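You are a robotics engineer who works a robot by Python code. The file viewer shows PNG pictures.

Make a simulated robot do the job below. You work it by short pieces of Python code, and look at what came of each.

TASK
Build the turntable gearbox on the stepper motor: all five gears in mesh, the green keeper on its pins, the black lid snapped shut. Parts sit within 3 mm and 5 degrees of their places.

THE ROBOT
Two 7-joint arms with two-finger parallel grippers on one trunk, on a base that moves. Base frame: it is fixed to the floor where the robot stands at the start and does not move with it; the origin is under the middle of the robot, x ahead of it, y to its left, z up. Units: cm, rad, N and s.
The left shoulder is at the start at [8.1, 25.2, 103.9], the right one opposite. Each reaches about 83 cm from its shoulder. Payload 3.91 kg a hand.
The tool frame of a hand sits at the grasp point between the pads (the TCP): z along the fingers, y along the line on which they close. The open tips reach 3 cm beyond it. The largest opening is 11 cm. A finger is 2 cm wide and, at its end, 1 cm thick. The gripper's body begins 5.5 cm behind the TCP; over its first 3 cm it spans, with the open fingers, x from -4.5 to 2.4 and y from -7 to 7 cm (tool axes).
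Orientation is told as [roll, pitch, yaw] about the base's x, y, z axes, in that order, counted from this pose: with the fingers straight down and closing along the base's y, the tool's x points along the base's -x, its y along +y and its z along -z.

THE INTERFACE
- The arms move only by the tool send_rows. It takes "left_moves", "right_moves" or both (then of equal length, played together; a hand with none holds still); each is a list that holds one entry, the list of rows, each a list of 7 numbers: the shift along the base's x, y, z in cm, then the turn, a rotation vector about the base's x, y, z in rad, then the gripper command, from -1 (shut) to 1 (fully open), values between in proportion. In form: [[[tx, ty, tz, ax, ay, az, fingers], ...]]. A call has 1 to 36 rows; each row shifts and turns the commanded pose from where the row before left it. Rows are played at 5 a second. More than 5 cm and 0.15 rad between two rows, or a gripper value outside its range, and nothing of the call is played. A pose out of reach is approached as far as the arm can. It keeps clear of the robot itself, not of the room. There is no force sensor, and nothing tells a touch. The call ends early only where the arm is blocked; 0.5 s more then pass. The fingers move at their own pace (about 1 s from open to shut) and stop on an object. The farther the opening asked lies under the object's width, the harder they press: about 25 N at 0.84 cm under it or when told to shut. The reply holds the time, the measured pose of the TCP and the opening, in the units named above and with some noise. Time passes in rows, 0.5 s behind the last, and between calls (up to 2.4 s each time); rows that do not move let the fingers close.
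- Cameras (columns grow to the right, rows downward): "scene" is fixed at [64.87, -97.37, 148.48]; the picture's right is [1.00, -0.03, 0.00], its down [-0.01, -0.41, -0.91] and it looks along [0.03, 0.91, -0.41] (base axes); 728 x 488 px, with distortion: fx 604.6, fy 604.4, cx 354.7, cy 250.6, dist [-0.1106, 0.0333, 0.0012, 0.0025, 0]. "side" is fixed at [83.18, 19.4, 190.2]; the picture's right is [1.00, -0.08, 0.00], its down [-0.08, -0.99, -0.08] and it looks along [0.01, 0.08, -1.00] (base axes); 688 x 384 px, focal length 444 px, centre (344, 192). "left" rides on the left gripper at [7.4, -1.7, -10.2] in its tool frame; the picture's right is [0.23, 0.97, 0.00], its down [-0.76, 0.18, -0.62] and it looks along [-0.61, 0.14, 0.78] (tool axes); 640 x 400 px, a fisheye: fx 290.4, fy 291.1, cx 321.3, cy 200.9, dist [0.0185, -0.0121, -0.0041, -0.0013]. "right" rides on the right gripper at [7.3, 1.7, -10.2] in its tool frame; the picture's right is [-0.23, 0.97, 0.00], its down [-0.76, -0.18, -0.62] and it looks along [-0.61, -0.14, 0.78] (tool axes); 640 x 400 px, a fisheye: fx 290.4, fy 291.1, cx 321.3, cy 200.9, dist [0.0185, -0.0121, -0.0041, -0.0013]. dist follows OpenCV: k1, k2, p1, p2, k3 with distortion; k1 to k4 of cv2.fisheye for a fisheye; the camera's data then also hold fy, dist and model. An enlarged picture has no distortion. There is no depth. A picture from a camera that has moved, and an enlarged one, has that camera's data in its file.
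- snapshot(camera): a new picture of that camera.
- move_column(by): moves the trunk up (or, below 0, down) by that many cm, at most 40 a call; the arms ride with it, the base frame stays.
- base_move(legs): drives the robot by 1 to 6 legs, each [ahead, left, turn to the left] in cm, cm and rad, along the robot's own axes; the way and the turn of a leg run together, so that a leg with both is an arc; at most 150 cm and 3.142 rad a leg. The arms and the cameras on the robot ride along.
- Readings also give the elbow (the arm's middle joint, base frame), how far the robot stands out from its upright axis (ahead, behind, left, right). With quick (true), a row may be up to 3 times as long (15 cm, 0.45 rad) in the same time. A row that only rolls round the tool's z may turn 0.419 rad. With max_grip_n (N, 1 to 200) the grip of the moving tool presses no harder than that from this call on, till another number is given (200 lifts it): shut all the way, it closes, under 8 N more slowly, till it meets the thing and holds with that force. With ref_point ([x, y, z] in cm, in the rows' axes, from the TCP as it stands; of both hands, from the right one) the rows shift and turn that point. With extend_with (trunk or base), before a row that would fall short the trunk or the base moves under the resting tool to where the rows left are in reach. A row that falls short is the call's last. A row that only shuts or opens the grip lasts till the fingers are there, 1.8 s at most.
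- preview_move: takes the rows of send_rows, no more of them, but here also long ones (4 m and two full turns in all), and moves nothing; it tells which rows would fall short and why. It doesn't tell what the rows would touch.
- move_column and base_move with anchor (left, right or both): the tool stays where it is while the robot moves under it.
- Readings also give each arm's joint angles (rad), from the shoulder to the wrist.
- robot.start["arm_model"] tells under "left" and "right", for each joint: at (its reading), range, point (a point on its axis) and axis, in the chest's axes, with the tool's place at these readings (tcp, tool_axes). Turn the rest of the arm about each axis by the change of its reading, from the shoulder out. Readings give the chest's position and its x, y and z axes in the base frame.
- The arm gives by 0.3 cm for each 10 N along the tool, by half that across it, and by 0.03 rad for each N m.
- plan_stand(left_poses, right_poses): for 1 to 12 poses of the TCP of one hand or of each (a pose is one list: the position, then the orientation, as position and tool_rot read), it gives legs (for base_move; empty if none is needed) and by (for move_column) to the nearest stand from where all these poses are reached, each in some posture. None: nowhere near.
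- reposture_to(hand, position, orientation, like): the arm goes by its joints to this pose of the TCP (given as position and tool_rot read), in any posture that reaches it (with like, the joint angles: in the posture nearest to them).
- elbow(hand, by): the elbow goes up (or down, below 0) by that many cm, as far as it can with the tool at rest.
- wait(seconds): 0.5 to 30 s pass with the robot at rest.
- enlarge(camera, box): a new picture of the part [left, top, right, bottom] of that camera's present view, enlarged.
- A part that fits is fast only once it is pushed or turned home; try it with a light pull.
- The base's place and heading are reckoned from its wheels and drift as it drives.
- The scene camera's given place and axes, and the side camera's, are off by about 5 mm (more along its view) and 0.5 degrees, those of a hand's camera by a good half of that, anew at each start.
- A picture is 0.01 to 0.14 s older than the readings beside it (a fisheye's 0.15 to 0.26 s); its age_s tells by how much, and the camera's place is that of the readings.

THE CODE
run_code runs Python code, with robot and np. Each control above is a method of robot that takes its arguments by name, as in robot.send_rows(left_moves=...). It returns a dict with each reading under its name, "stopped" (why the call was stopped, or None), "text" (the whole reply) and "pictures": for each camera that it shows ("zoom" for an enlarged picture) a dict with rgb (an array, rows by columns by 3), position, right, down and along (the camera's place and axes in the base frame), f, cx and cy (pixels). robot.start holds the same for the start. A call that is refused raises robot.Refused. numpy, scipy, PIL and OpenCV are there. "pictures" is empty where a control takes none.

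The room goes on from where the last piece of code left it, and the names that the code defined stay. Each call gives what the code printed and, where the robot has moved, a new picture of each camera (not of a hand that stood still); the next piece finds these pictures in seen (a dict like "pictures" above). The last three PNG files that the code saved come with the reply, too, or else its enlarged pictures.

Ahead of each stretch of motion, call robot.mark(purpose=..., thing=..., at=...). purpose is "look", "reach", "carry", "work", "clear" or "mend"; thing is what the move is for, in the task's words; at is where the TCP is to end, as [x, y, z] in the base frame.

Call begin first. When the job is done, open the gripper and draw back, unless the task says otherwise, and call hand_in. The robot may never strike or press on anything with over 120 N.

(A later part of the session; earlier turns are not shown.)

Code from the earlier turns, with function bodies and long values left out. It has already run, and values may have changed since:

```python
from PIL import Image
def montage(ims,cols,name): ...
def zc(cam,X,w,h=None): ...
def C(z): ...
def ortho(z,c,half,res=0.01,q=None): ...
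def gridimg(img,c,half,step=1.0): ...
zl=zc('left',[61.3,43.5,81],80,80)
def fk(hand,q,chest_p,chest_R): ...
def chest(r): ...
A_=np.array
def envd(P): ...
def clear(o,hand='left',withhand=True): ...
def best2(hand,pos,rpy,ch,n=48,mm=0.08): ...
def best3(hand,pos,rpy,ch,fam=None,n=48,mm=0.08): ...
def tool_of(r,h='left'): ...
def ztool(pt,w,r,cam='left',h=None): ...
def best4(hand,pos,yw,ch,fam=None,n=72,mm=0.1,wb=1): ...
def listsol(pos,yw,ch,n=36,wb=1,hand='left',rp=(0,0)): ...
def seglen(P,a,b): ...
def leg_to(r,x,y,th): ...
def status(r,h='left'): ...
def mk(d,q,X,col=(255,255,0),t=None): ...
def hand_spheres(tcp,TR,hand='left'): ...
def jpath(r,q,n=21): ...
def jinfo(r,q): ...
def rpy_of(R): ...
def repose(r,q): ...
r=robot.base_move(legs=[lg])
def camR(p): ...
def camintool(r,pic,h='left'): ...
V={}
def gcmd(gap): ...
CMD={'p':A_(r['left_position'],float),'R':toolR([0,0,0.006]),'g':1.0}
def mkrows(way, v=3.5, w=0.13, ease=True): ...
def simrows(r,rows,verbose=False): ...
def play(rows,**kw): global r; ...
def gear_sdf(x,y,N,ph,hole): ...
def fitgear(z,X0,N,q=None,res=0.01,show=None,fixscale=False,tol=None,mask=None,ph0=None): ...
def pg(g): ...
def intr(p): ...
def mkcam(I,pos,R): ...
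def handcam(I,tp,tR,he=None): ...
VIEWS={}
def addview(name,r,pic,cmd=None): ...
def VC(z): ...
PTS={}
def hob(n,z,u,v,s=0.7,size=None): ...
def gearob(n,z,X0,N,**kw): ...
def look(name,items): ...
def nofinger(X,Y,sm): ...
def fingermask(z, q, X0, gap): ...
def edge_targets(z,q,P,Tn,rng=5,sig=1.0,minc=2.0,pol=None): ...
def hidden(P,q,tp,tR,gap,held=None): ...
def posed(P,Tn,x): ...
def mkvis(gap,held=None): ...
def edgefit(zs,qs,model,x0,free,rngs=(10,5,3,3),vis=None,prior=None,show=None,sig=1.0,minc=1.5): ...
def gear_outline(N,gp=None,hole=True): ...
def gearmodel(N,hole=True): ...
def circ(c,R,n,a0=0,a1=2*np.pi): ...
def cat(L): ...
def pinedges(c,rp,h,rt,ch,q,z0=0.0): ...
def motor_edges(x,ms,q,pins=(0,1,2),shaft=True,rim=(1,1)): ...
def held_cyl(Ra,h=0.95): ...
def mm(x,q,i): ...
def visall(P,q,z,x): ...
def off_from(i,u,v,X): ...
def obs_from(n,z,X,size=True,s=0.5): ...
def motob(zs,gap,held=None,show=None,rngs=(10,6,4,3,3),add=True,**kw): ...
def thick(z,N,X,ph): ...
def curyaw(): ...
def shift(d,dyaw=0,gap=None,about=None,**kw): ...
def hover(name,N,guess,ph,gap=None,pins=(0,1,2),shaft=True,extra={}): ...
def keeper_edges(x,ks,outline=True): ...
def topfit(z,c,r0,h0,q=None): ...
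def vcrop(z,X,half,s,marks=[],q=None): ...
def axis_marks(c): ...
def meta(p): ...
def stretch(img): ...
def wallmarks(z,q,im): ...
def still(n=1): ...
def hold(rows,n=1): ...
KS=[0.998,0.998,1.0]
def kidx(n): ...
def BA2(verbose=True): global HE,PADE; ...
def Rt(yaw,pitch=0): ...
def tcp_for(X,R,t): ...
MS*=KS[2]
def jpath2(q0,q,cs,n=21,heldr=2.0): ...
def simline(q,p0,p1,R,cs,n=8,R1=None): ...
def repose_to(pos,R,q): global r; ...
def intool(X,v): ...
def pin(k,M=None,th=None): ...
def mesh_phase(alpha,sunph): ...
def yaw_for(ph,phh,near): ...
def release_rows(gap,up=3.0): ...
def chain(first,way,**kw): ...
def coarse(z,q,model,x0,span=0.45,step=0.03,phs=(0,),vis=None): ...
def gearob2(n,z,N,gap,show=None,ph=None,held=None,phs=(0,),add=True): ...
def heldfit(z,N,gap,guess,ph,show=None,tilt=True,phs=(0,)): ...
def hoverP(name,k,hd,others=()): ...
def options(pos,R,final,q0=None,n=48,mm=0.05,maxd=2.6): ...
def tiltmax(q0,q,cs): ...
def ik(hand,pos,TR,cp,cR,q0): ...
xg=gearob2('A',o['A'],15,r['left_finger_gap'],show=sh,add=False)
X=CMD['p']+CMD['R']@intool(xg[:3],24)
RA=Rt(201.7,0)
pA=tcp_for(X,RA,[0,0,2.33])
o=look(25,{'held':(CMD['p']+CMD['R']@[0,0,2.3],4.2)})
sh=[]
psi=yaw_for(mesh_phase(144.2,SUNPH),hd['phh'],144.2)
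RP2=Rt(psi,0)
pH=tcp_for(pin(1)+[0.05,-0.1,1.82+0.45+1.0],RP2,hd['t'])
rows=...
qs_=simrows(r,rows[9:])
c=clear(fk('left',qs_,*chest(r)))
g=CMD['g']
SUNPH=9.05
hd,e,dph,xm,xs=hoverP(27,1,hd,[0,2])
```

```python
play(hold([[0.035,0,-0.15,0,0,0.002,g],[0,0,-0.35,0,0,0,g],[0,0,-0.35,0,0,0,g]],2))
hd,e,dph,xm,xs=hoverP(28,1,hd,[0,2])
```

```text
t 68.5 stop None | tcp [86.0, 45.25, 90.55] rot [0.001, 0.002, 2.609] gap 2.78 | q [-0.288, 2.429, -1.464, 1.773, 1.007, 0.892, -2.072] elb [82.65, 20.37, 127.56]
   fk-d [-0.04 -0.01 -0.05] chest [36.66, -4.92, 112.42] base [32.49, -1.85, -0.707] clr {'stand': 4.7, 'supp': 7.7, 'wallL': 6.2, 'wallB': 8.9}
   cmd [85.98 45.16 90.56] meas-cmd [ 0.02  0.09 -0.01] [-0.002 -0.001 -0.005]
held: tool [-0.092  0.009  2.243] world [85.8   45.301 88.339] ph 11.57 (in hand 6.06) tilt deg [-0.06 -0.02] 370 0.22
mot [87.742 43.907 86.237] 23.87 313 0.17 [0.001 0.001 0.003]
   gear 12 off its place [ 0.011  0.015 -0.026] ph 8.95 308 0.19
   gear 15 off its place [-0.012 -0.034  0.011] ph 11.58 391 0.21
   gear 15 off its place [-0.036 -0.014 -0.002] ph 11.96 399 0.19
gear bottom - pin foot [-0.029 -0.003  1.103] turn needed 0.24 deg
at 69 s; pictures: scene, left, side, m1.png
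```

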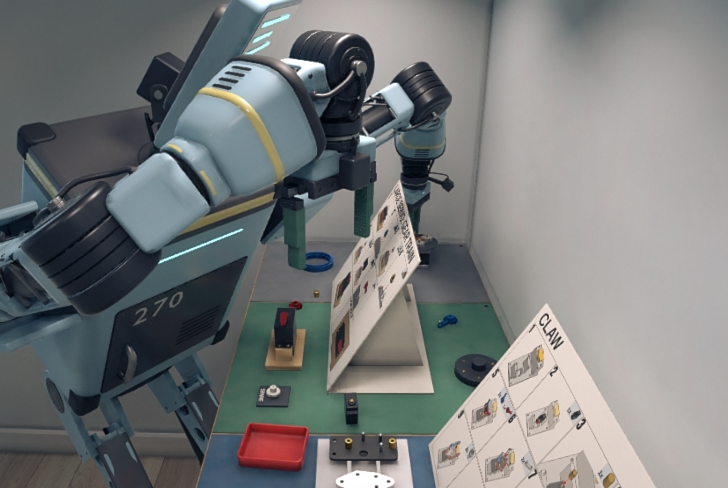

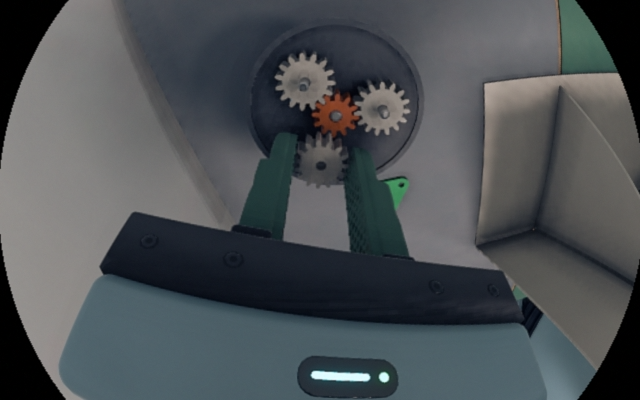

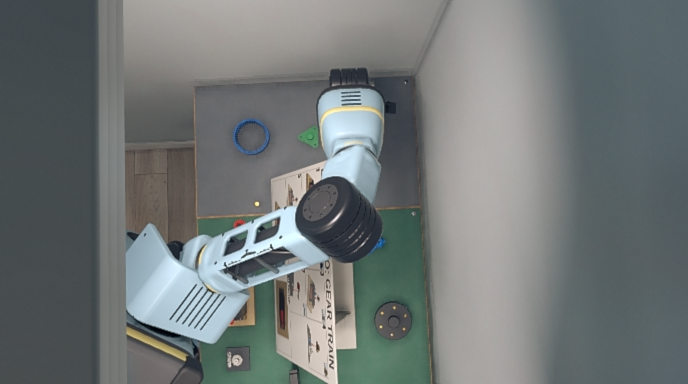

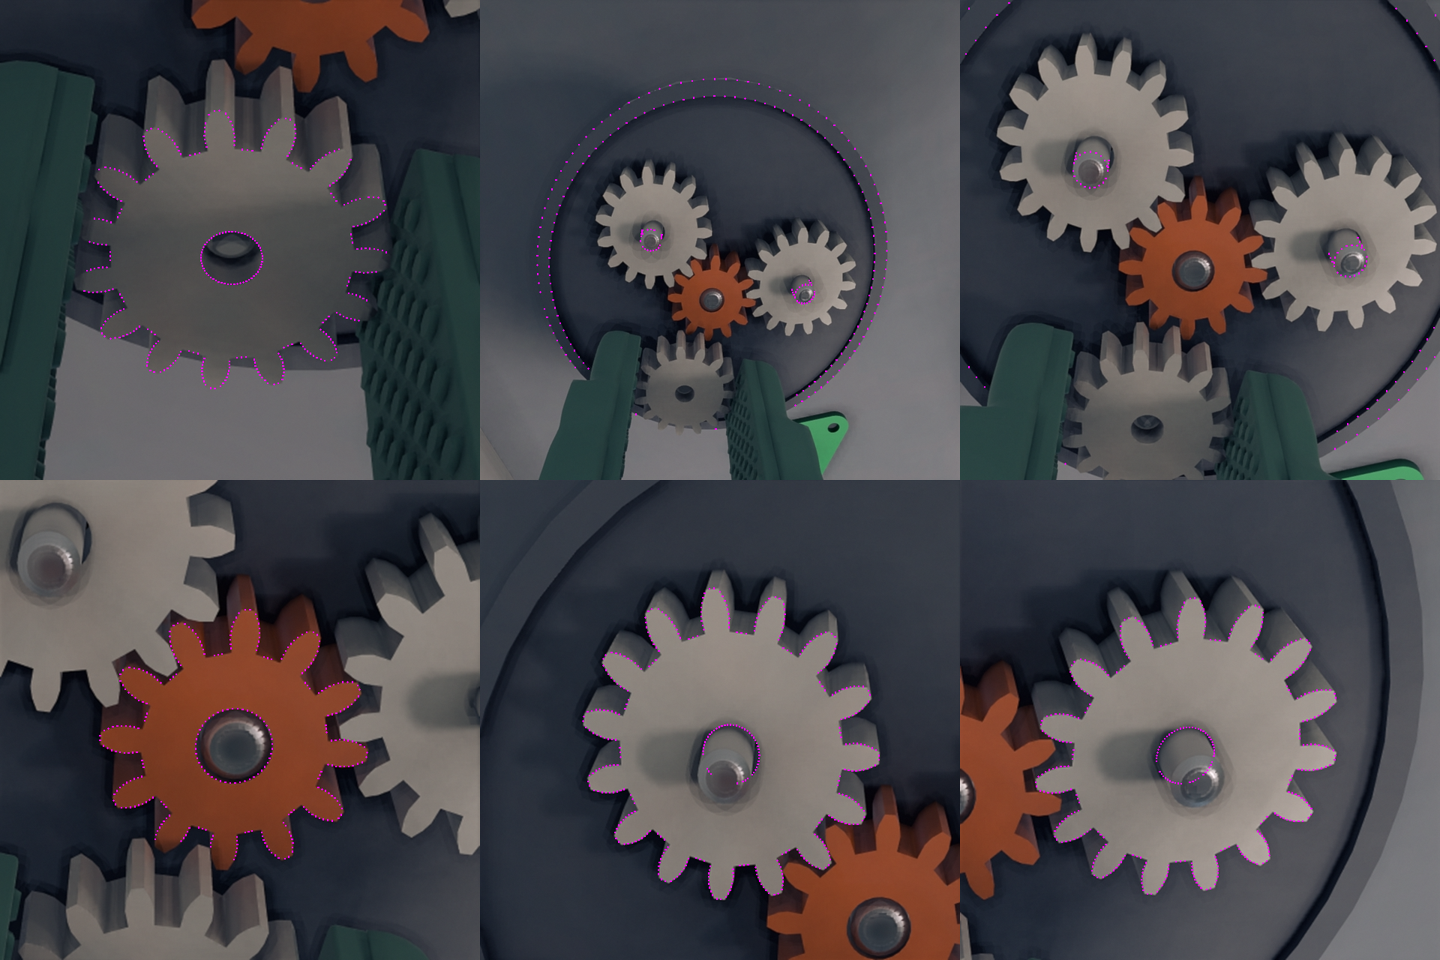

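```python
play(hold([[0.015,0,-0.2,0,0,0,g],[0,0,-0.3,0,0,0,g],[0,0,-0.35,0,0,0,g],[0,0,-0.3,0,0,0,g]],2))
hd,e,dph,xm,xs=hoverP(29,1,hd,[0,2])
zR2=zc('side',[61.6,43.7,81],100)
zR3=zc('scene',[61.6,43.7,81],60)
montage([Image.fromarray(z['rgb'].astype(np.uint8)) for z in(zR3,V['ring',22],zl)],3,'m2.png') if False else montage([Image.fromarray(z['rgb'].astype(np.uint8)).resize((640,int(640*z['rgb'].shape[0]/z['rgb'].shape[1]))) for z in(zR3,V['ring',22],zl)],3,'m2.png')
```

```text
t 69.8 stop None | tcp [86.23, 45.23, 89.48] rot [0.001, 0.002, 2.609] gap 2.78 | q [-0.29, 2.41, -1.44, 1.77, 1.012, 0.864, -2.075] elb [82.8, 21.1, 127.04]
   fk-d [-0.23 -0.   -0.07] chest [36.66, -4.92, 112.42] base [32.49, -1.85, -0.707] clr {'stand': 4.1, 'supp': 7.5, 'wallL': 6.3, 'wallB': 8.8}
   cmd [86.   45.16 89.41] meas-cmd [0.23 0.07 0.07] [-0.002 -0.001 -0.005]
held: tool [-0.095  0.009  2.249] world [85.874 45.3   87.194] ph 11.58 (in hand 6.07) tilt deg [-0.07 -0.04] 355 0.22
mot [87.8   43.92  86.204] 23.83 388 0.18 [0.001 0.001 0.002]
   gear 12 off its place [0.011 0.003 0.004] ph 9.06 291 0.17
   gear 15 off its place [-0.014 -0.03  -0.003] ph 11.56 394 0.19
   gear 15 off its place [-0.036 -0.016  0.006] ph 11.95 397 0.21
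gear bottom - pin foot [-0.014 -0.018 -0.01 ] turn needed 0.08 deg
at 70 s; pictures: scene, left, side, m1.png, m2.png
```

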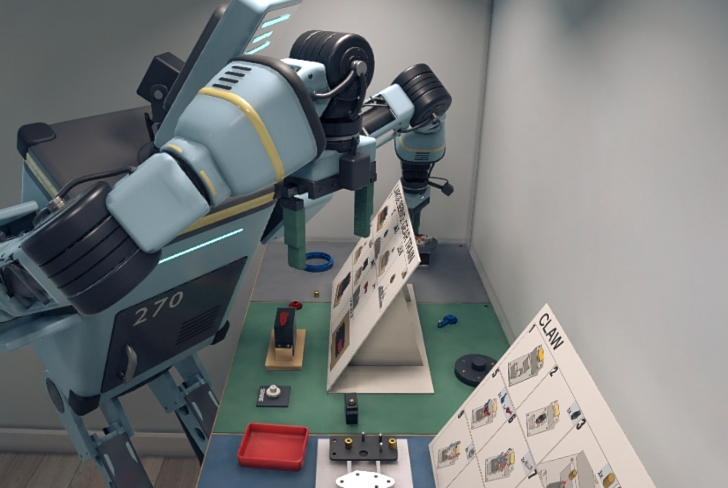

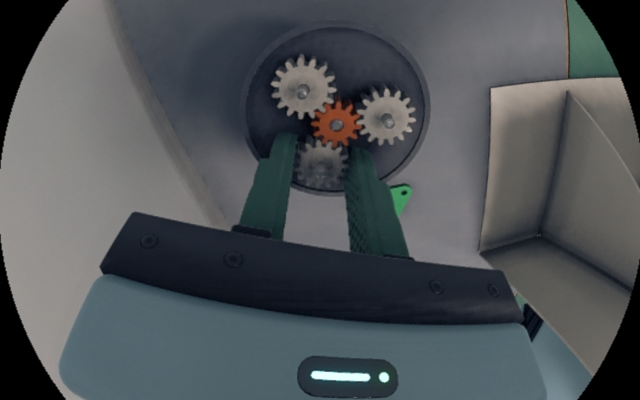

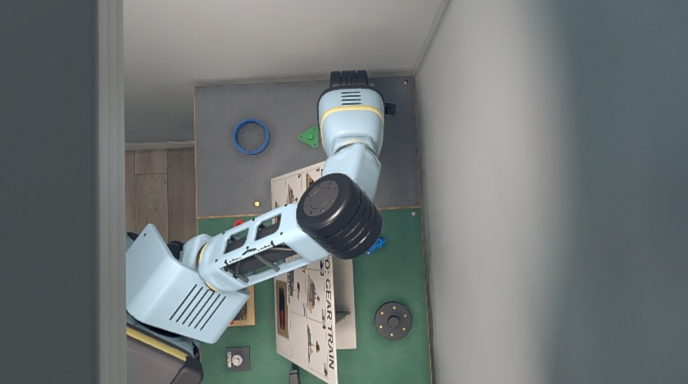

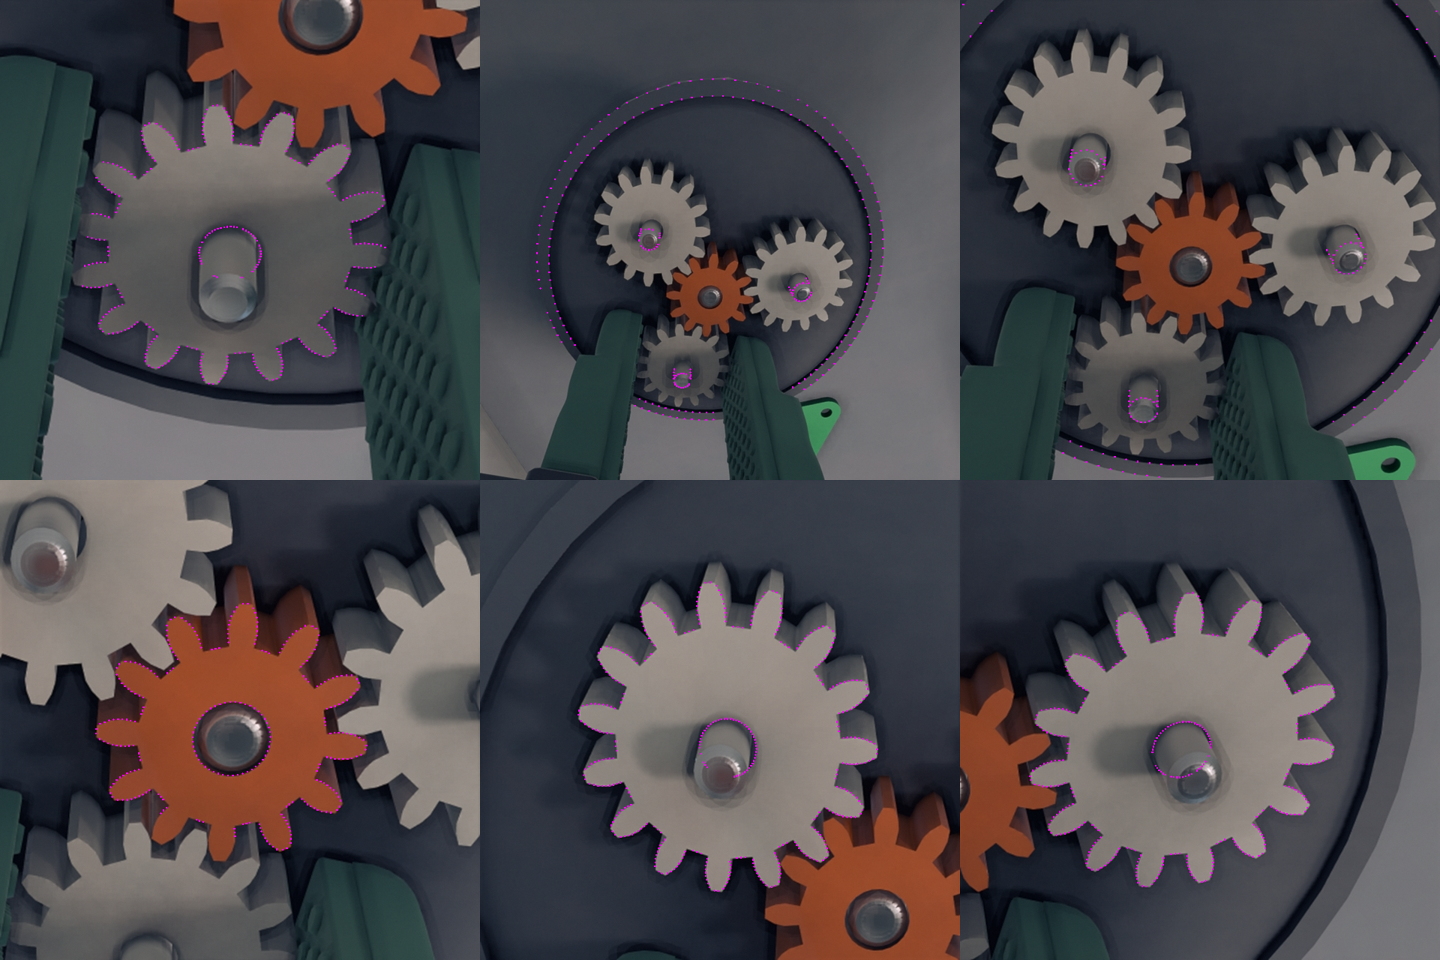

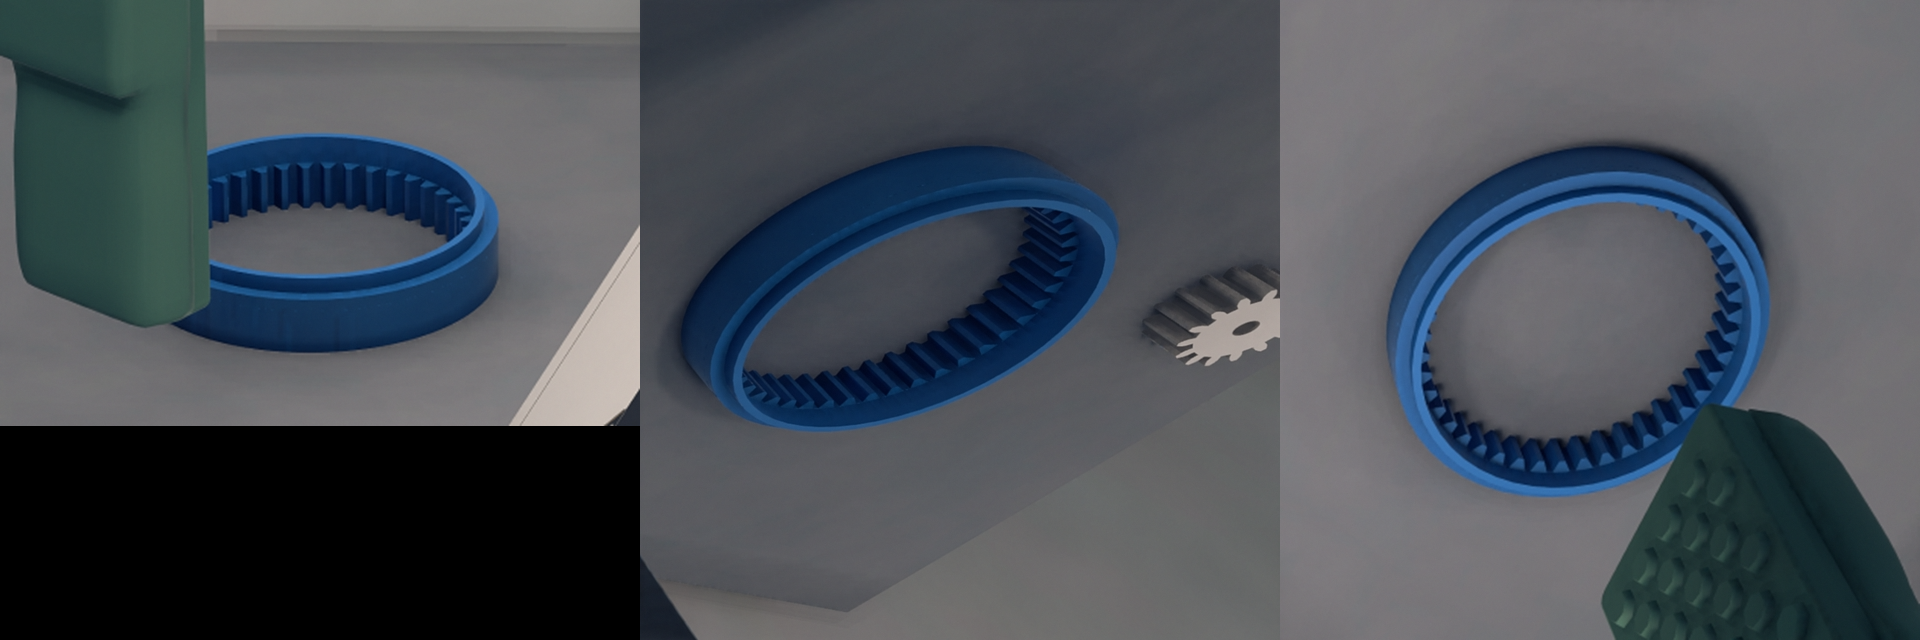

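```python
PL={0:11.57,1:11.58,2:11.95};SUNPH=9.05;MTH=np.radians(23.83);PTS['mot']=A_([87.8,43.92,86.19]);PTS['sunM']=PTS['mot']+[0,0,1]
NR=42
RS=A_([4.45,1.4,4.15,3.93,1.8,1.05,3.52,0.06,0.2])  # Ro,h1,Rl,Ri,h2,ht,Rtip,wtip,wroot
def ring_edges(x,rs,q,teeth=True,bottom=True):
    Ro,h1,Rl,Ri,h2,ht,Rt_,wt,wr=rs;z0=np.zeros(3)
    L=[circ([0,0,h2],Ri,120),circ([0,0,h2],Rl,120),circ([0,0,h1],Ro,120)]
    if bottom: L.append(circ([0,0,0],Ro,120))
    if teeth:
        P=[];Tn=[]
        for t in(0.15,0.35,0.55,0.75):
            for s in(1,-1): P.append([Rt_+t*(Ri-Rt_),s*(wt+t*(wr-wt))]);Tn.append([Ri-Rt_,s*(wr-wt)])
        P.append([Rt_,0]);Tn.append([0,1])
        P=A_(P)@[1,1j];Tn=A_(Tn)@[1,1j];e_=np.exp(2j*np.pi*np.arange(NR)/NR)[:,None];P=(P*e_).ravel();Tn=(Tn*e_).ravel();Tn/=np.abs(Tn)
        L.append((np.stack([P.real,P.imag,0*P.real+ht],1),np.stack([Tn.real,Tn.imag,0*P.real],1)))
    return posed(*cat(L),x)
def ring_hides(P,q,x,rs,m=0.04):
    Ro,h1,Rl,Ri,h2=rs[:5];c=q['position']-x[:3];Q=P-x[:3];hid=np.zeros(len(P),bool)
    for zz in np.linspace(0.02,h2,40):
        t=(zz-c[2])/(Q[:,2]-c[2]);rr=np.linalg.norm(c[:2]+(Q[:,:2]-c[:2])*t[:,None],axis=1)
        hid|=(zz>Q[:,2]+0.12)&(rr>Ri-m)&(rr<(Ro if zz<h1 else Rl)+m)
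    return hid
def ringvis(gap=None,rs=None):
    def vis(P,q,z,x):
        ok=~ring_hides(P,q,x,RS if rs is None else rs,0.02)
        gp=z.get('gap',gap)
        if gp and 'view' in z: ok&=~hidden(P,q,VIEWS[z['view']]['p'],VIEWS[z['view']]['R'],gp)
        return ok
    return vis
# rough fits per view, circles first
zl['gap']=None;V['ring',22]['gap']=2.78;V['ring',23]['gap']=4.61
zs_=[zl,V['ring',22],V['ring',23],zR2,zR3];qs=[C(zl),VC(zs_[1]),VC(zs_[2]),C(zR2),C(zR3)]
XS=[];sh=[]
for z,q,z0 in zip(zs_,qs,(79.5,79.92,79.92,79.5,79.5)):
    mdl=lambda x,q,i:ring_edges(x,RS,q,teeth=False)
    x0=coarse(z,q,mdl,[61.6,43.65,z0,0,0,0],span=0.5,step=0.04,vis=ringvis());XS.append(x0)
    xx,inf=edgefit([z],[q],lambda x,q,i:ring_edges(x,x[6:],q,teeth=False),np.r_[x0,RS],[0,1,6,7,8,9,10],vis=ringvis(),rngs=(8,6,4,3),show=sh);print(xx[:3],xx[6:11],inf['n'],inf['med'])
montage([s.resize((560,int(560*s.height/s.width))) for s in sh],3,'m1.png')
```

```text
[61.481 43.649 79.5  ] [4.467 1.406 4.127 3.91  1.811] 390 0.13
[61.391 43.734 79.92 ] [4.476 1.406 4.136 3.919 1.813] 372 0.09
[61.501 43.696 79.92 ] [4.455 1.407 4.116 3.9   1.81 ] 245 0.14
[61.448 43.685 79.5  ] [4.477 1.392 4.015 3.986 1.458] 177 0.1
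[61.459 43.589 79.5  ] [4.463 1.406 4.012 4.012 1.749] 253 0.17
at 70 s; pictures: m1.png
```

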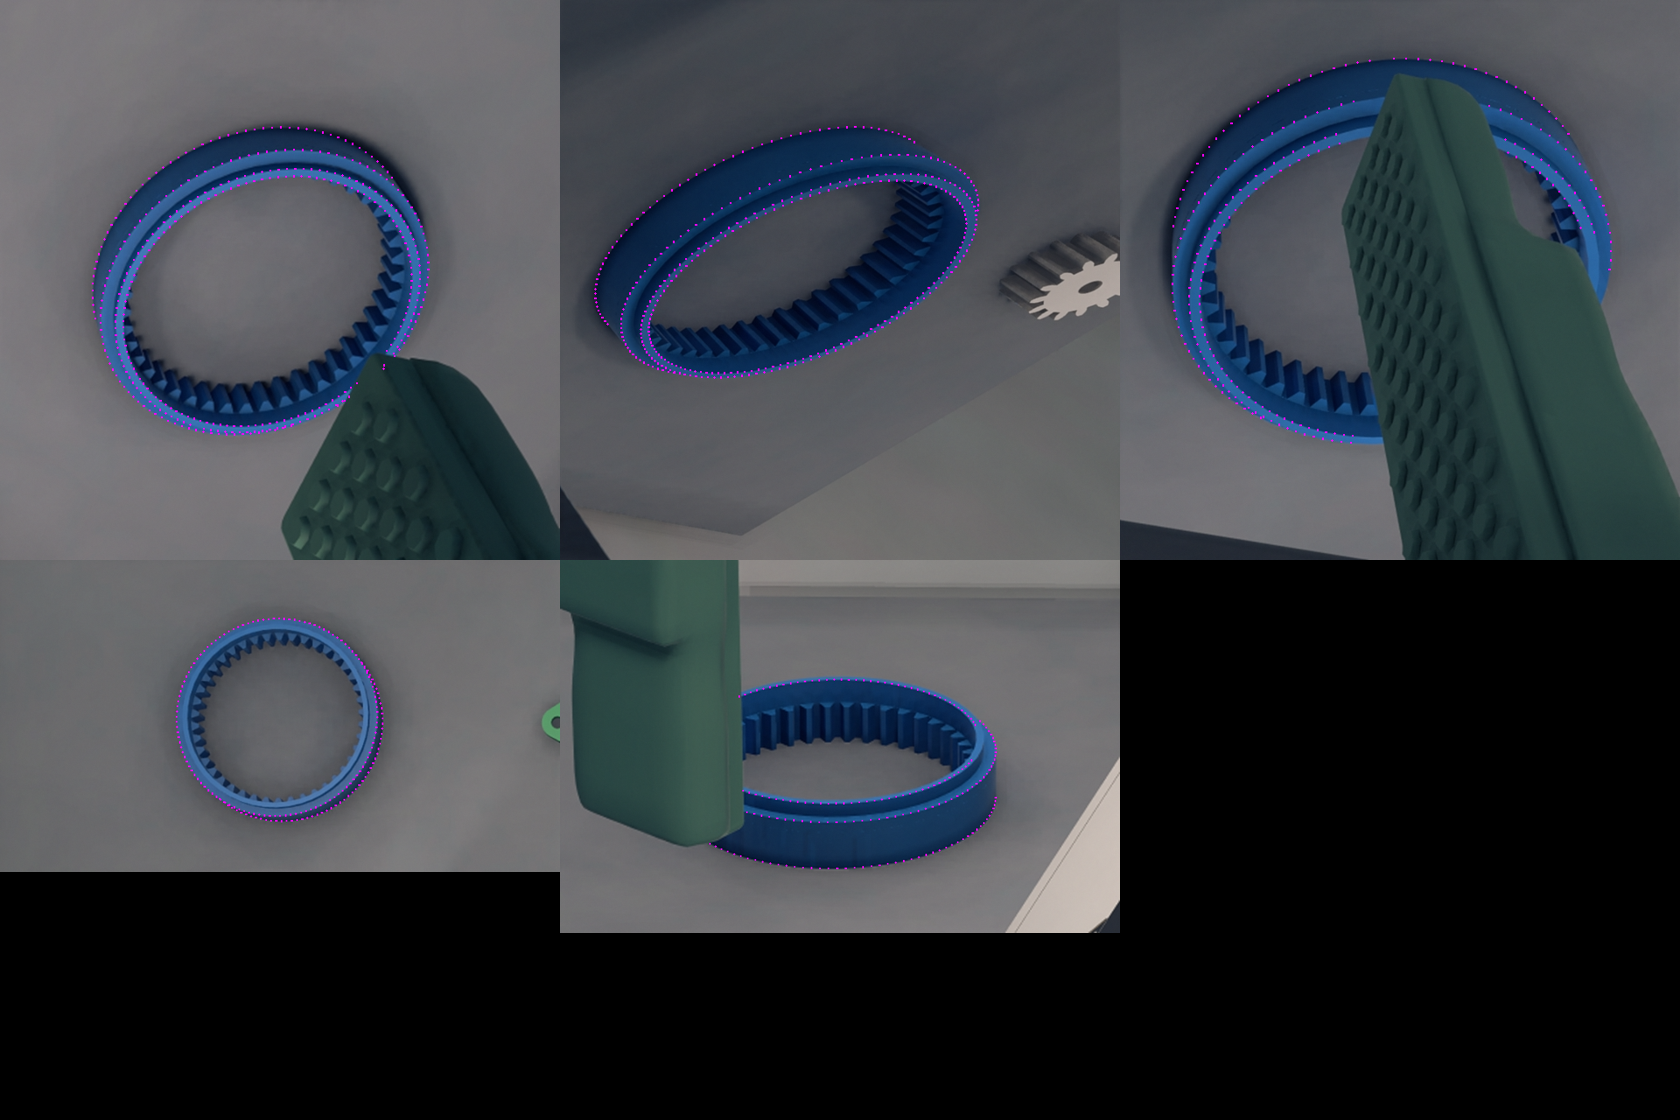

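```python
RS[:5]=[4.46,1.405,4.12,3.903,1.81];RS[5]=1.0
sh=[];ims=[]
for i in(0,2):
    z,q=zs_[i],qs[i]
    xx,inf=edgefit([z],[q],lambda x,q,i:ring_edges(x,RS,q,teeth=False),XS[i],[0,1,2],vis=ringvis(),rngs=(6,4,3))
    c=xx[:3]+[0,0,1.0];ims.append(gridimg(ortho(z,c,4.2,0.012,q=q),c,4.2))
    x0=coarse(z,q,lambda x,q,i:ring_edges(x,RS,q),xx,span=0.0,phs=np.arange(0,360/42,0.5),vis=ringvis())
    xx,inf=edgefit([z],[q],lambda x,q,i:ring_edges(x,x[6:],q),np.r_[x0,RS],[0,1,2,3,11,12,13,14],vis=ringvis(),rngs=(4,3,3,2),show=sh,sig=0.8);print(xx[:3],np.degrees(xx[3]),xx[11:],inf['n'],inf['med'])
montage(ims,2,'m1.png');montage(sh,2,'m2.png')
```

```text
[61.447 43.617 79.571] 0.48999360348480886 [1.109 3.574 0.074 0.225] 639 0.1
[61.483 43.699 79.897] 0.5822689029742077 [1.106 3.576 0.075 0.221] 368 0.11
at 70 s; pictures: m1.png, m2.png
```

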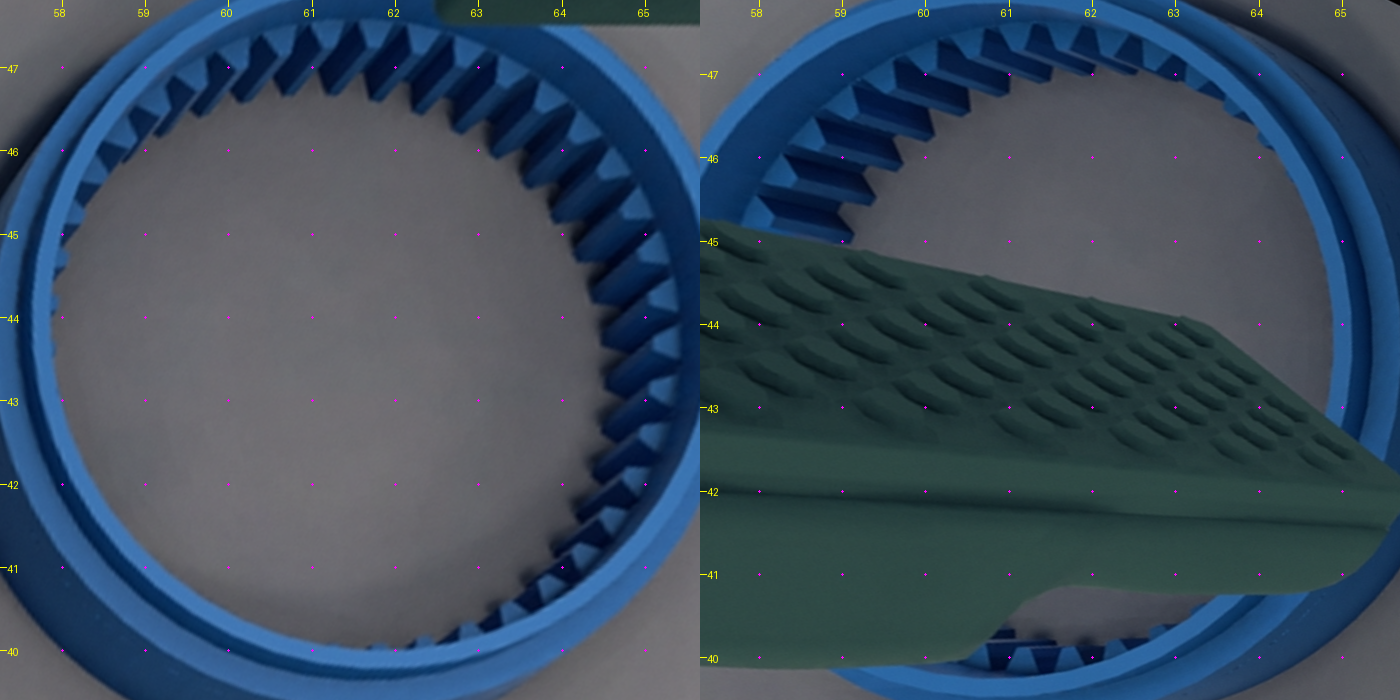

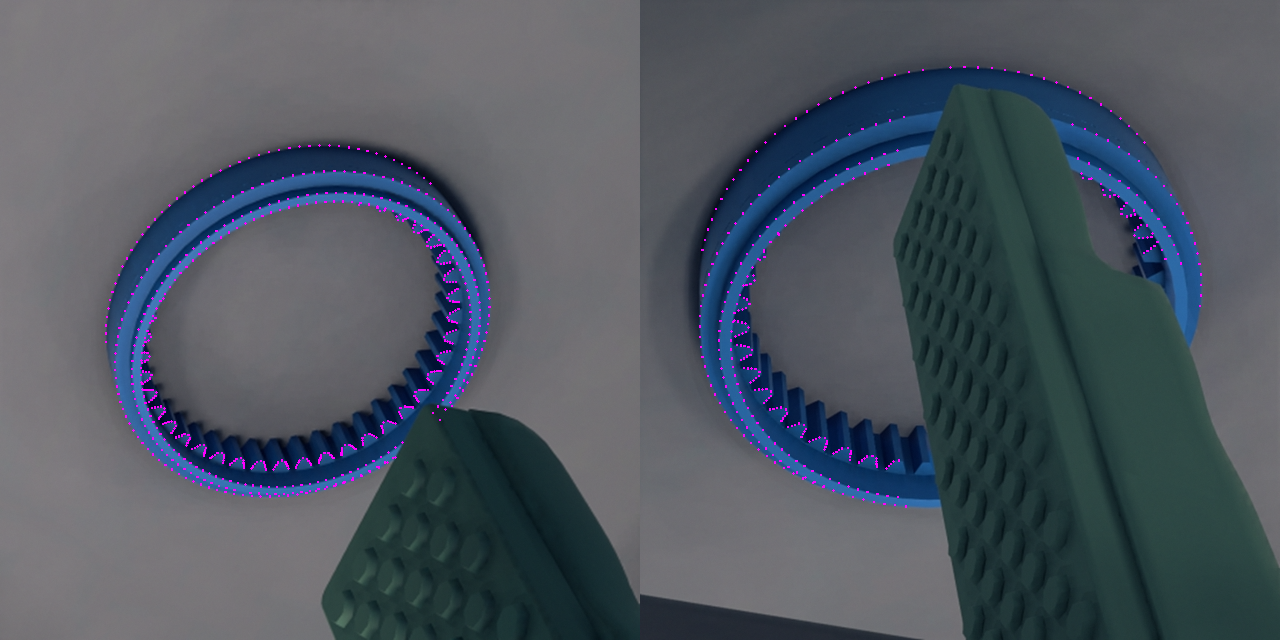

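```python
RS[5:]=[1.107,3.575,0.075,0.222];PTS['ring']=A_([61.49,43.7,79.92]);RPH=0.57
rel=release_rows(3.4,3.3);p0=CMD['p'].copy()
RR=Rt(180,0);pR=tcp_for(PTS['ring'],RR,[0,0,3.42])
rows=chain(rel,[(p0+[-6,0,3.8],Rt(157,0),5),([69,44.3,91],Rt(175,0),11),(pR+[0.8,0,5],RR,11),(pR+[0,0,3],RR,11)],v=3.2,w=0.14);q_=simrows(r,rel+rows,True)
print(simline(q_,pR+[0,0,3],pR,RR,chest(r)));print(robot.preview_move(left_moves=[rel+rows])['text'])
```

```text
[86.  45.2 89.4] [-0.29  2.41 -1.44  1.77  1.01  0.86 -2.07] [ 83.  21. 127.] {'stand': 4.0}
    [86.  45.2 90.1] [-0.29  2.43 -1.45  1.78  1.01  0.88 -2.07] [ 83.  21. 128.] {'stand': 4.4}
    [86.  45.2 92.7] [-0.27  2.47 -1.51  1.78  0.98  0.94 -2.05] [ 82.  20. 129.] {'stand': 5.9}
    [84.6 45.2 92.8] [-0.26  2.47 -1.53  1.82  1.    0.93 -2.07] [ 82.  20. 129.] {'stand': 5.7}
    [81.6 45.2 93.1] [-0.23  2.48 -1.59  1.9   1.02  0.91 -2.1 ] [ 81.  20. 130.] {'stand': 5.4}
    [78.5 45.  92.9] [-0.2   2.48 -1.64  1.99  1.05  0.88 -2.14] [ 81.  20. 130.] {'stand': 5.1, 'supp': 5.5}
    [75.5 44.8 92.3] [-0.17  2.46 -1.68  2.06  1.1   0.85 -2.17] [ 81.  21. 131.] {'stand': 5.1, 'supp': 5.6}
    [72.5 44.6 91.7] [-0.14  2.44 -1.73  2.13  1.15  0.82 -2.2 ] [ 80.  22. 131.] {'stand': 5.6}
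    [69.6 44.3 91.1] [-0.1   2.41 -1.79  2.19  1.2   0.8  -2.25] [ 80.  24. 131.] {}
    [66.7 44.1 90.1] [-0.05  2.37 -1.85  2.24  1.26  0.78 -2.34] [ 79.  25. 130.] {}
    [63.8 43.8 89. ] [ 0.    2.31 -1.91  2.28  1.34  0.76 -2.45] [ 78.  27. 130.] {}
    [62.  43.7 87.6] [ 0.05  2.25 -1.95  2.29  1.41  0.74 -2.54] [ 78.  29. 129.] {}
    [61.5 43.7 86.3] [ 0.07  2.22 -1.96  2.29  1.46  0.73 -2.6 ] [ 78.  30. 128.] {}
sim end q [ 0.07  2.22 -1.96  2.29  1.46  0.73 -2.6 ] elb [ 77.6  30.4 128.1] worst {'stand': 4.0, 'supp': 5.5, 'wallL': 6.3} jmargin 0.08 rows 13
(array([ 0.108,  2.14 , -1.923,  2.264,  1.569,  0.679, -2.674]), {}, np.float64(0.23))
every row is in reach
at 70 s; pictures: scene, side
```

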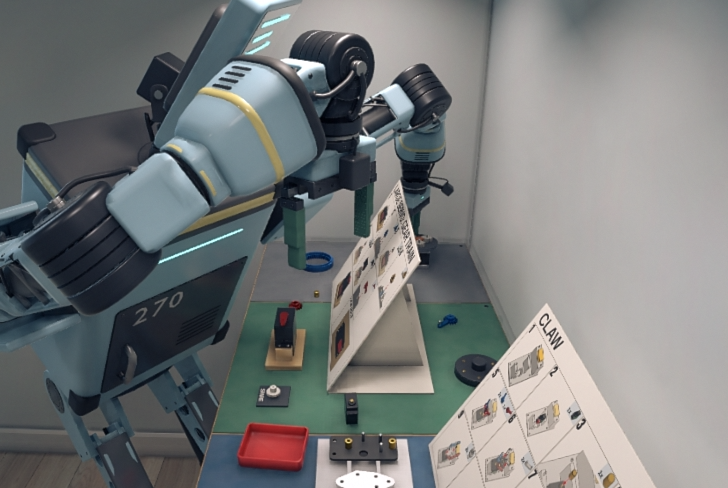

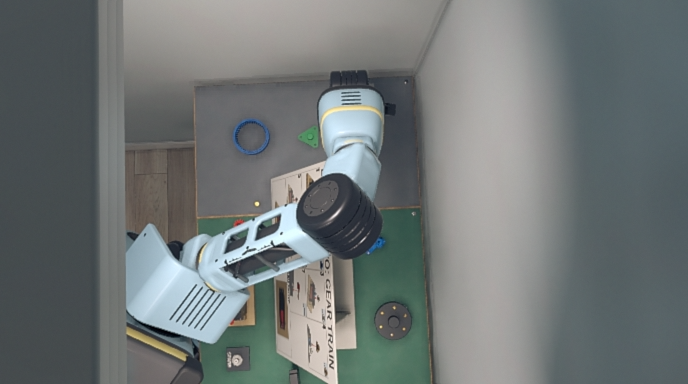

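```python
robot.mark(purpose='clear',thing='third white planet gear',at=[float(a) for a in p0+[0,0,3.3]])
play(rel)
o30=look(30,dict({'mot':(PTS['mot'],11.5),'pins':(PTS['mot']+[0,0,1],7),'sunM':(PTS['sunM'],4)},**{'pl%d'%j:(pin(j)+[0,0,1],4.2) for j in range(3)}))
robot.mark(purpose='reach',thing='blue ring gear',at=[float(a) for a in pR])
play(hold(rows,1))
def ringfit(z,x0,gap,show=None,free=(0,1,2,3),span=0.4,phs=(0,),bottom=True):
    q=VC(z);vs=ringvis(gap);mdl=lambda x,q,i:ring_edges(x,RS,q,bottom=bottom)
    x0=coarse(z,q,lambda x,q,i:ring_edges(x,RS,q,teeth=False,bottom=bottom),x0,span=span,step=0.04,vis=vs)
    x0,_=edgefit([z],[q],lambda x,q,i:ring_edges(x,RS,q,teeth=False,bottom=bottom),x0,[0,1,2],vis=vs,rngs=(6,4))
    x0=coarse(z,q,mdl,x0,span=0,phs=phs,vis=vs)
    xx,inf=edgefit([z],[q],mdl,x0,free,vis=vs,rngs=(4,3,3),show=show,sig=0.8)
    print('ring',xx[:3],'ph %.2f'%(np.degrees(xx[3])%(360/42)),'tilt',np.degrees(xx[4:6]).round(2),'in tool',intool(xx[:3],z['view']),inf['n'],inf['med']);return xx
o=look(31,{'ring':(PTS['ring']+[0,0,1],11)});sh=[]
xr=ringfit(o['ring'],np.r_[PTS['ring'],np.radians(RPH),0,0],11,sh,phs=(-1,0,1))
zM4=zc('side',PTS['mot'],100);montage(sh+[Image.fromarray(zM4['rgb'].astype(np.uint8))],2,'m1.png')
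```

```text
t 71.3 stop None | tcp [85.95, 45.31, 92.68] rot [0.001, 0.002, 2.611] gap 3.36 | q [-0.279, 2.468, -1.513, 1.773, 0.99, 0.948, -2.059] elb [82.23, 19.42, 128.54]
   fk-d [ 0.1  -0.06  0.17] chest [36.66, -4.94, 112.4] base [32.48, -1.86, -0.707] clr {'stand': 6.0, 'supp': 8.2, 'wallL': 6.2, 'wallB': 8.8}
   cmd [86.   45.16 92.71] meas-cmd [-0.05  0.15 -0.03] [-0.002 -0.001 -0.003]
t 73.8 stop None | tcp [61.49, 43.63, 86.24] rot [0.0, 0.002, 3.138] gap 10.99 | q [0.059, 2.21, -1.958, 2.29, 1.47, 0.744, -2.609] elb [77.64, 30.37, 127.67]
   fk-d [ 0.    0.01 -0.05] chest [36.77, -5.01, 112.22] base [32.49, -1.85, -0.707] clr {'wallL': 8.0}
   cmd [61.49 43.7  86.34] meas-cmd [ 0.   -0.07 -0.1 ] [-0.    -0.002 -0.004]
ring [61.572 43.496 79.86 ] ph 0.72 tilt [0. 0.] in tool [0.231 0.109 6.385] 707 0.17
at 74 s; pictures: scene, left, side, m1.png
```

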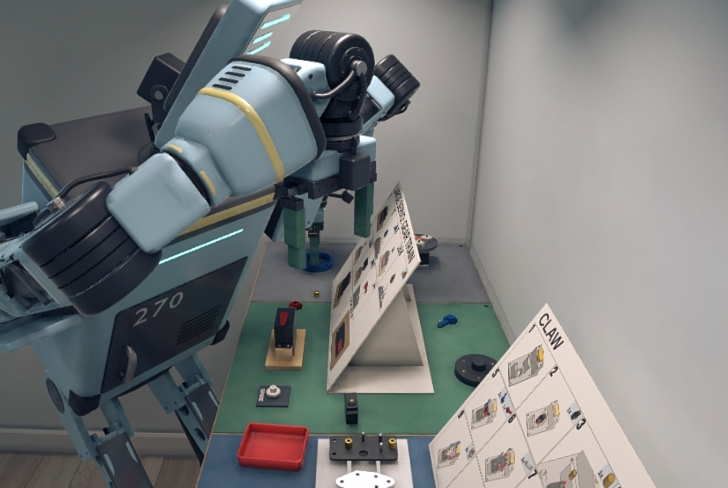

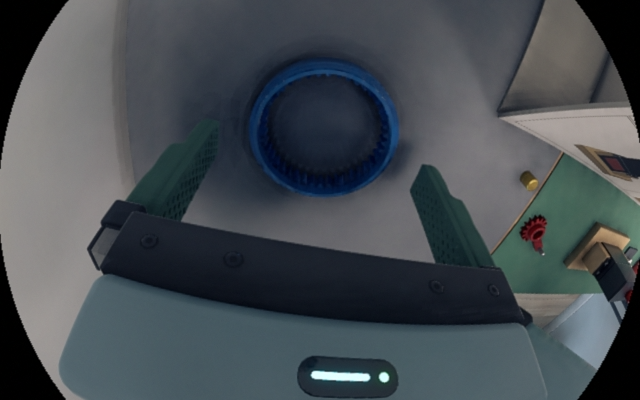

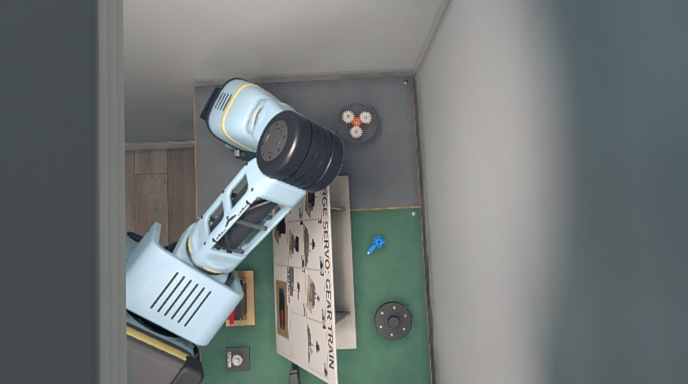

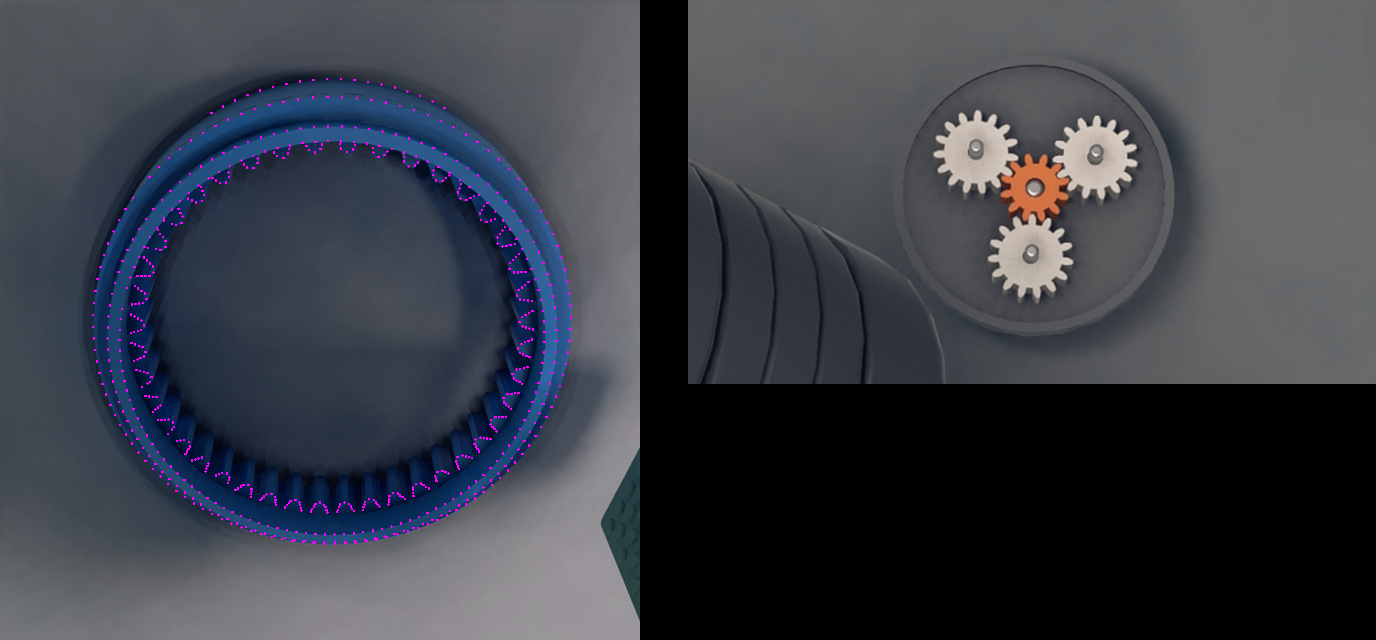

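```python
X=CMD['p']+CMD['R']@intool(xr[:3],31);pR=tcp_for(X,RR,[0,0,3.48]);print(X,pR)
rows=mkrows([(pR+[0,0,0.8],RR,10.6),(pR,RR,10.0)],v=1.5,w=0.1);simrows(r,rows)
play(hold(rows+[[0,0,0,0,0,0,-1]],1),max_grip_n=22)
o=look(32,{'ring':(CMD['p']+CMD['R']@[0,0,2.4],11)});sh=[]
xr=ringfit(o['ring'],np.r_[CMD['p']+CMD['R']@[0,0,3.4],np.radians(0.7),0,0],r['left_finger_gap'],sh,free=range(6),phs=(-1,0,1))
montage(sh,1,'m1.png')
def trainfit(o,gap,show=None,hide=None):
    vs0=mkvis(gap);vs=vs0 if hide is None else (lambda P,q,z,x:vs0(P,q,z,x)&~hide(P,q))
    solids=[(PTS['mot'][:2],1.22)]+[(pin(j)[:2],1.48) for j in range(3)]
    def vis(P,q,z,x):
        ok=vs(P,q,z,x);off=x[:3]-PTS['mot']
        for c,R_ in solids:
            for zz in np.arange(0.02,1.01,0.1):
                t=(x[2]+zz-q['position'][2])/(P[:,2]-q['position'][2]);Q=q['position'][:2]+(P[:,:2]-q['position'][:2])*t[:,None]
                ok&=~((t<1.003)&(np.linalg.norm(Q-c-off[:2],axis=1)<R_+0.03))
        return ok
    z=o['pins'];q=VC(z);gm={12:gearmodel(12),15:gearmodel(15,hole=False)}
    def allg(x,q,i):
        L=[gm[12](np.r_[x[:3]+[0,0,1],x[3]-MTH+np.radians(SUNPH),0,0],q,0)]
        for j in range(3): L.append(gm[15](np.r_[pin(j,x[:3],x[3])+[0,0,1],x[3]-MTH+np.radians(PL[j]),0,0],q,0))
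        return cat(L)
    x0=coarse(z,q,allg,np.r_[PTS['mot'],MTH],span=0.36,step=0.04,vis=vs)
    xa,inf=edgefit([z],[q],allg,x0,[0,1,2,3],vis=vs,rngs=(6,4,3))
    zs=[o['mot'],o['pins']];xa[:3]=q['position']+(xa[:3]-q['position'])*KS[0]
    xm,inf=edgefit(zs,[VC(z) for z in zs],lambda x,q,i:motor_edges(x,MS,q,shaft=True),xa,[0,1,2,3],vis=vis,show=show,rngs=(5,4,3,3),minc=1.0,prior=lambda x:A_([(x[2]-xa[2])*10]))
    print('gears say',xa[:3],'%.2f'%np.degrees(xa[3]),'| mot',xm[:3],'%.2f'%np.degrees(xm[3]),inf['n'],inf['med'])
    G={}
    for n,N,c,ph in [('sunM',12,xm[:3]+[0,0,1],SUNPH)]+[('pl%d'%j,15,pin(j,xm[:3],xm[3])+[0,0,1],PL[j]) for j in range(3)]:
        z=o[n];q=VC(z);x0=np.r_[q['position']+(c-q['position'])/KS[int(N==12)],np.radians(ph),0,0];z0=x0[2]
        if vs(gm[N](x0,q,0)[0],q,z,x0).sum()<40: print('   hidden',n);G[n]=np.r_[c,np.radians(ph),0,0];continue
        x0=coarse(z,q,gm[N],x0,span=0.06,phs=(-4,-2,0,2,4),vis=vs)
        xs,inf=edgefit([z],[q],gm[N],x0,[0,1,2,3],vis=vs,show=show,rngs=(6,4,3,3),prior=lambda x:A_([(x[2]-z0)*20]))
        xs[:3]=q['position']+(xs[:3]-q['position'])*KS[int(N==12)];print('   ',n,'off its place',xs[:3]-c,'ph %.2f'%np.degrees(xs[3]),inf['n'],inf['med']);G[n]=xs
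    return xm,G
def ring_target(xm,G):
    A=[];b=[]
    for j in range(3):
        al=xm[3]+j*2*np.pi/3;xs=G['pl%d'%j];t=A_([-np.sin(al),np.cos(al)]);dp=np.radians((np.degrees(xs[3]-al)+12+12)%24-12)
        s=dp*1.3125+(xs[:2]-pin(j,xm[:3],xm[3])[:2])@t;A.append([t[0],t[1],3.675]);b.append(s)
    sol=np.linalg.solve(A_(A),b);return xm[:3]+[sol[0],sol[1],0],np.degrees(xm[3]+sol[2])%(360/42),sol
sh=[];xm,G=trainfit(o30,3.36,sh);print(ring_target(xm,G))
```

```text
[61.721 43.591 79.955] [61.721 43.591 83.435]
sim end q [ 0.09  2.15 -1.91  2.27  1.56  0.69 -2.66] elb [ 77.7  31.9 126.1] worst {'stand': 7.8, 'wallL': 7.9} jmargin 0.23 rows 4
t 75.8 stop None | tcp [61.64, 43.7, 83.34] rot [0.002, 0.002, 3.138] gap 8.77 | q [0.091, 2.142, -1.915, 2.264, 1.564, 0.693, -2.669] elb [77.6, 31.87, 125.88]
   fk-d [ 0.06 -0.11 -0.05] chest [36.76, -5.01, 112.22] base [32.49, -1.85, -0.707] clr {'stand': 7.8, 'wallL': 8.0, 'table': 8.7}
   cmd [61.72 43.59 83.43] meas-cmd [-0.08  0.11 -0.09] [-0.002 -0.002 -0.004]
ring [61.498 43.632 79.92 ] ph 0.82 tilt [ 0.   -0.07] in tool [-0.051 -0.031  3.43 ] 637 0.17
gears say [87.695 44.01  86.335] 23.06 | mot [87.704 44.033 86.304] 23.14 393 0.2
    sunM off its place [ 0.008  0.007 -0.031] ph 8.39 325 0.19
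    pl0 off its place [-0.018 -0.025 -0.013] ph 10.90 346 0.19
    pl1 off its place [-0.022 -0.026 -0.007] ph 10.96 346 0.18
    pl2 off its place [-0.027 -0.015  0.012] ph 11.32 346 0.16
(array([87.684, 44.006, 86.304]), np.float64(5.936557611252951), array([-0.02 , -0.027, -0.001]))
at 76 s; pictures: scene, left, side, m1.png
```

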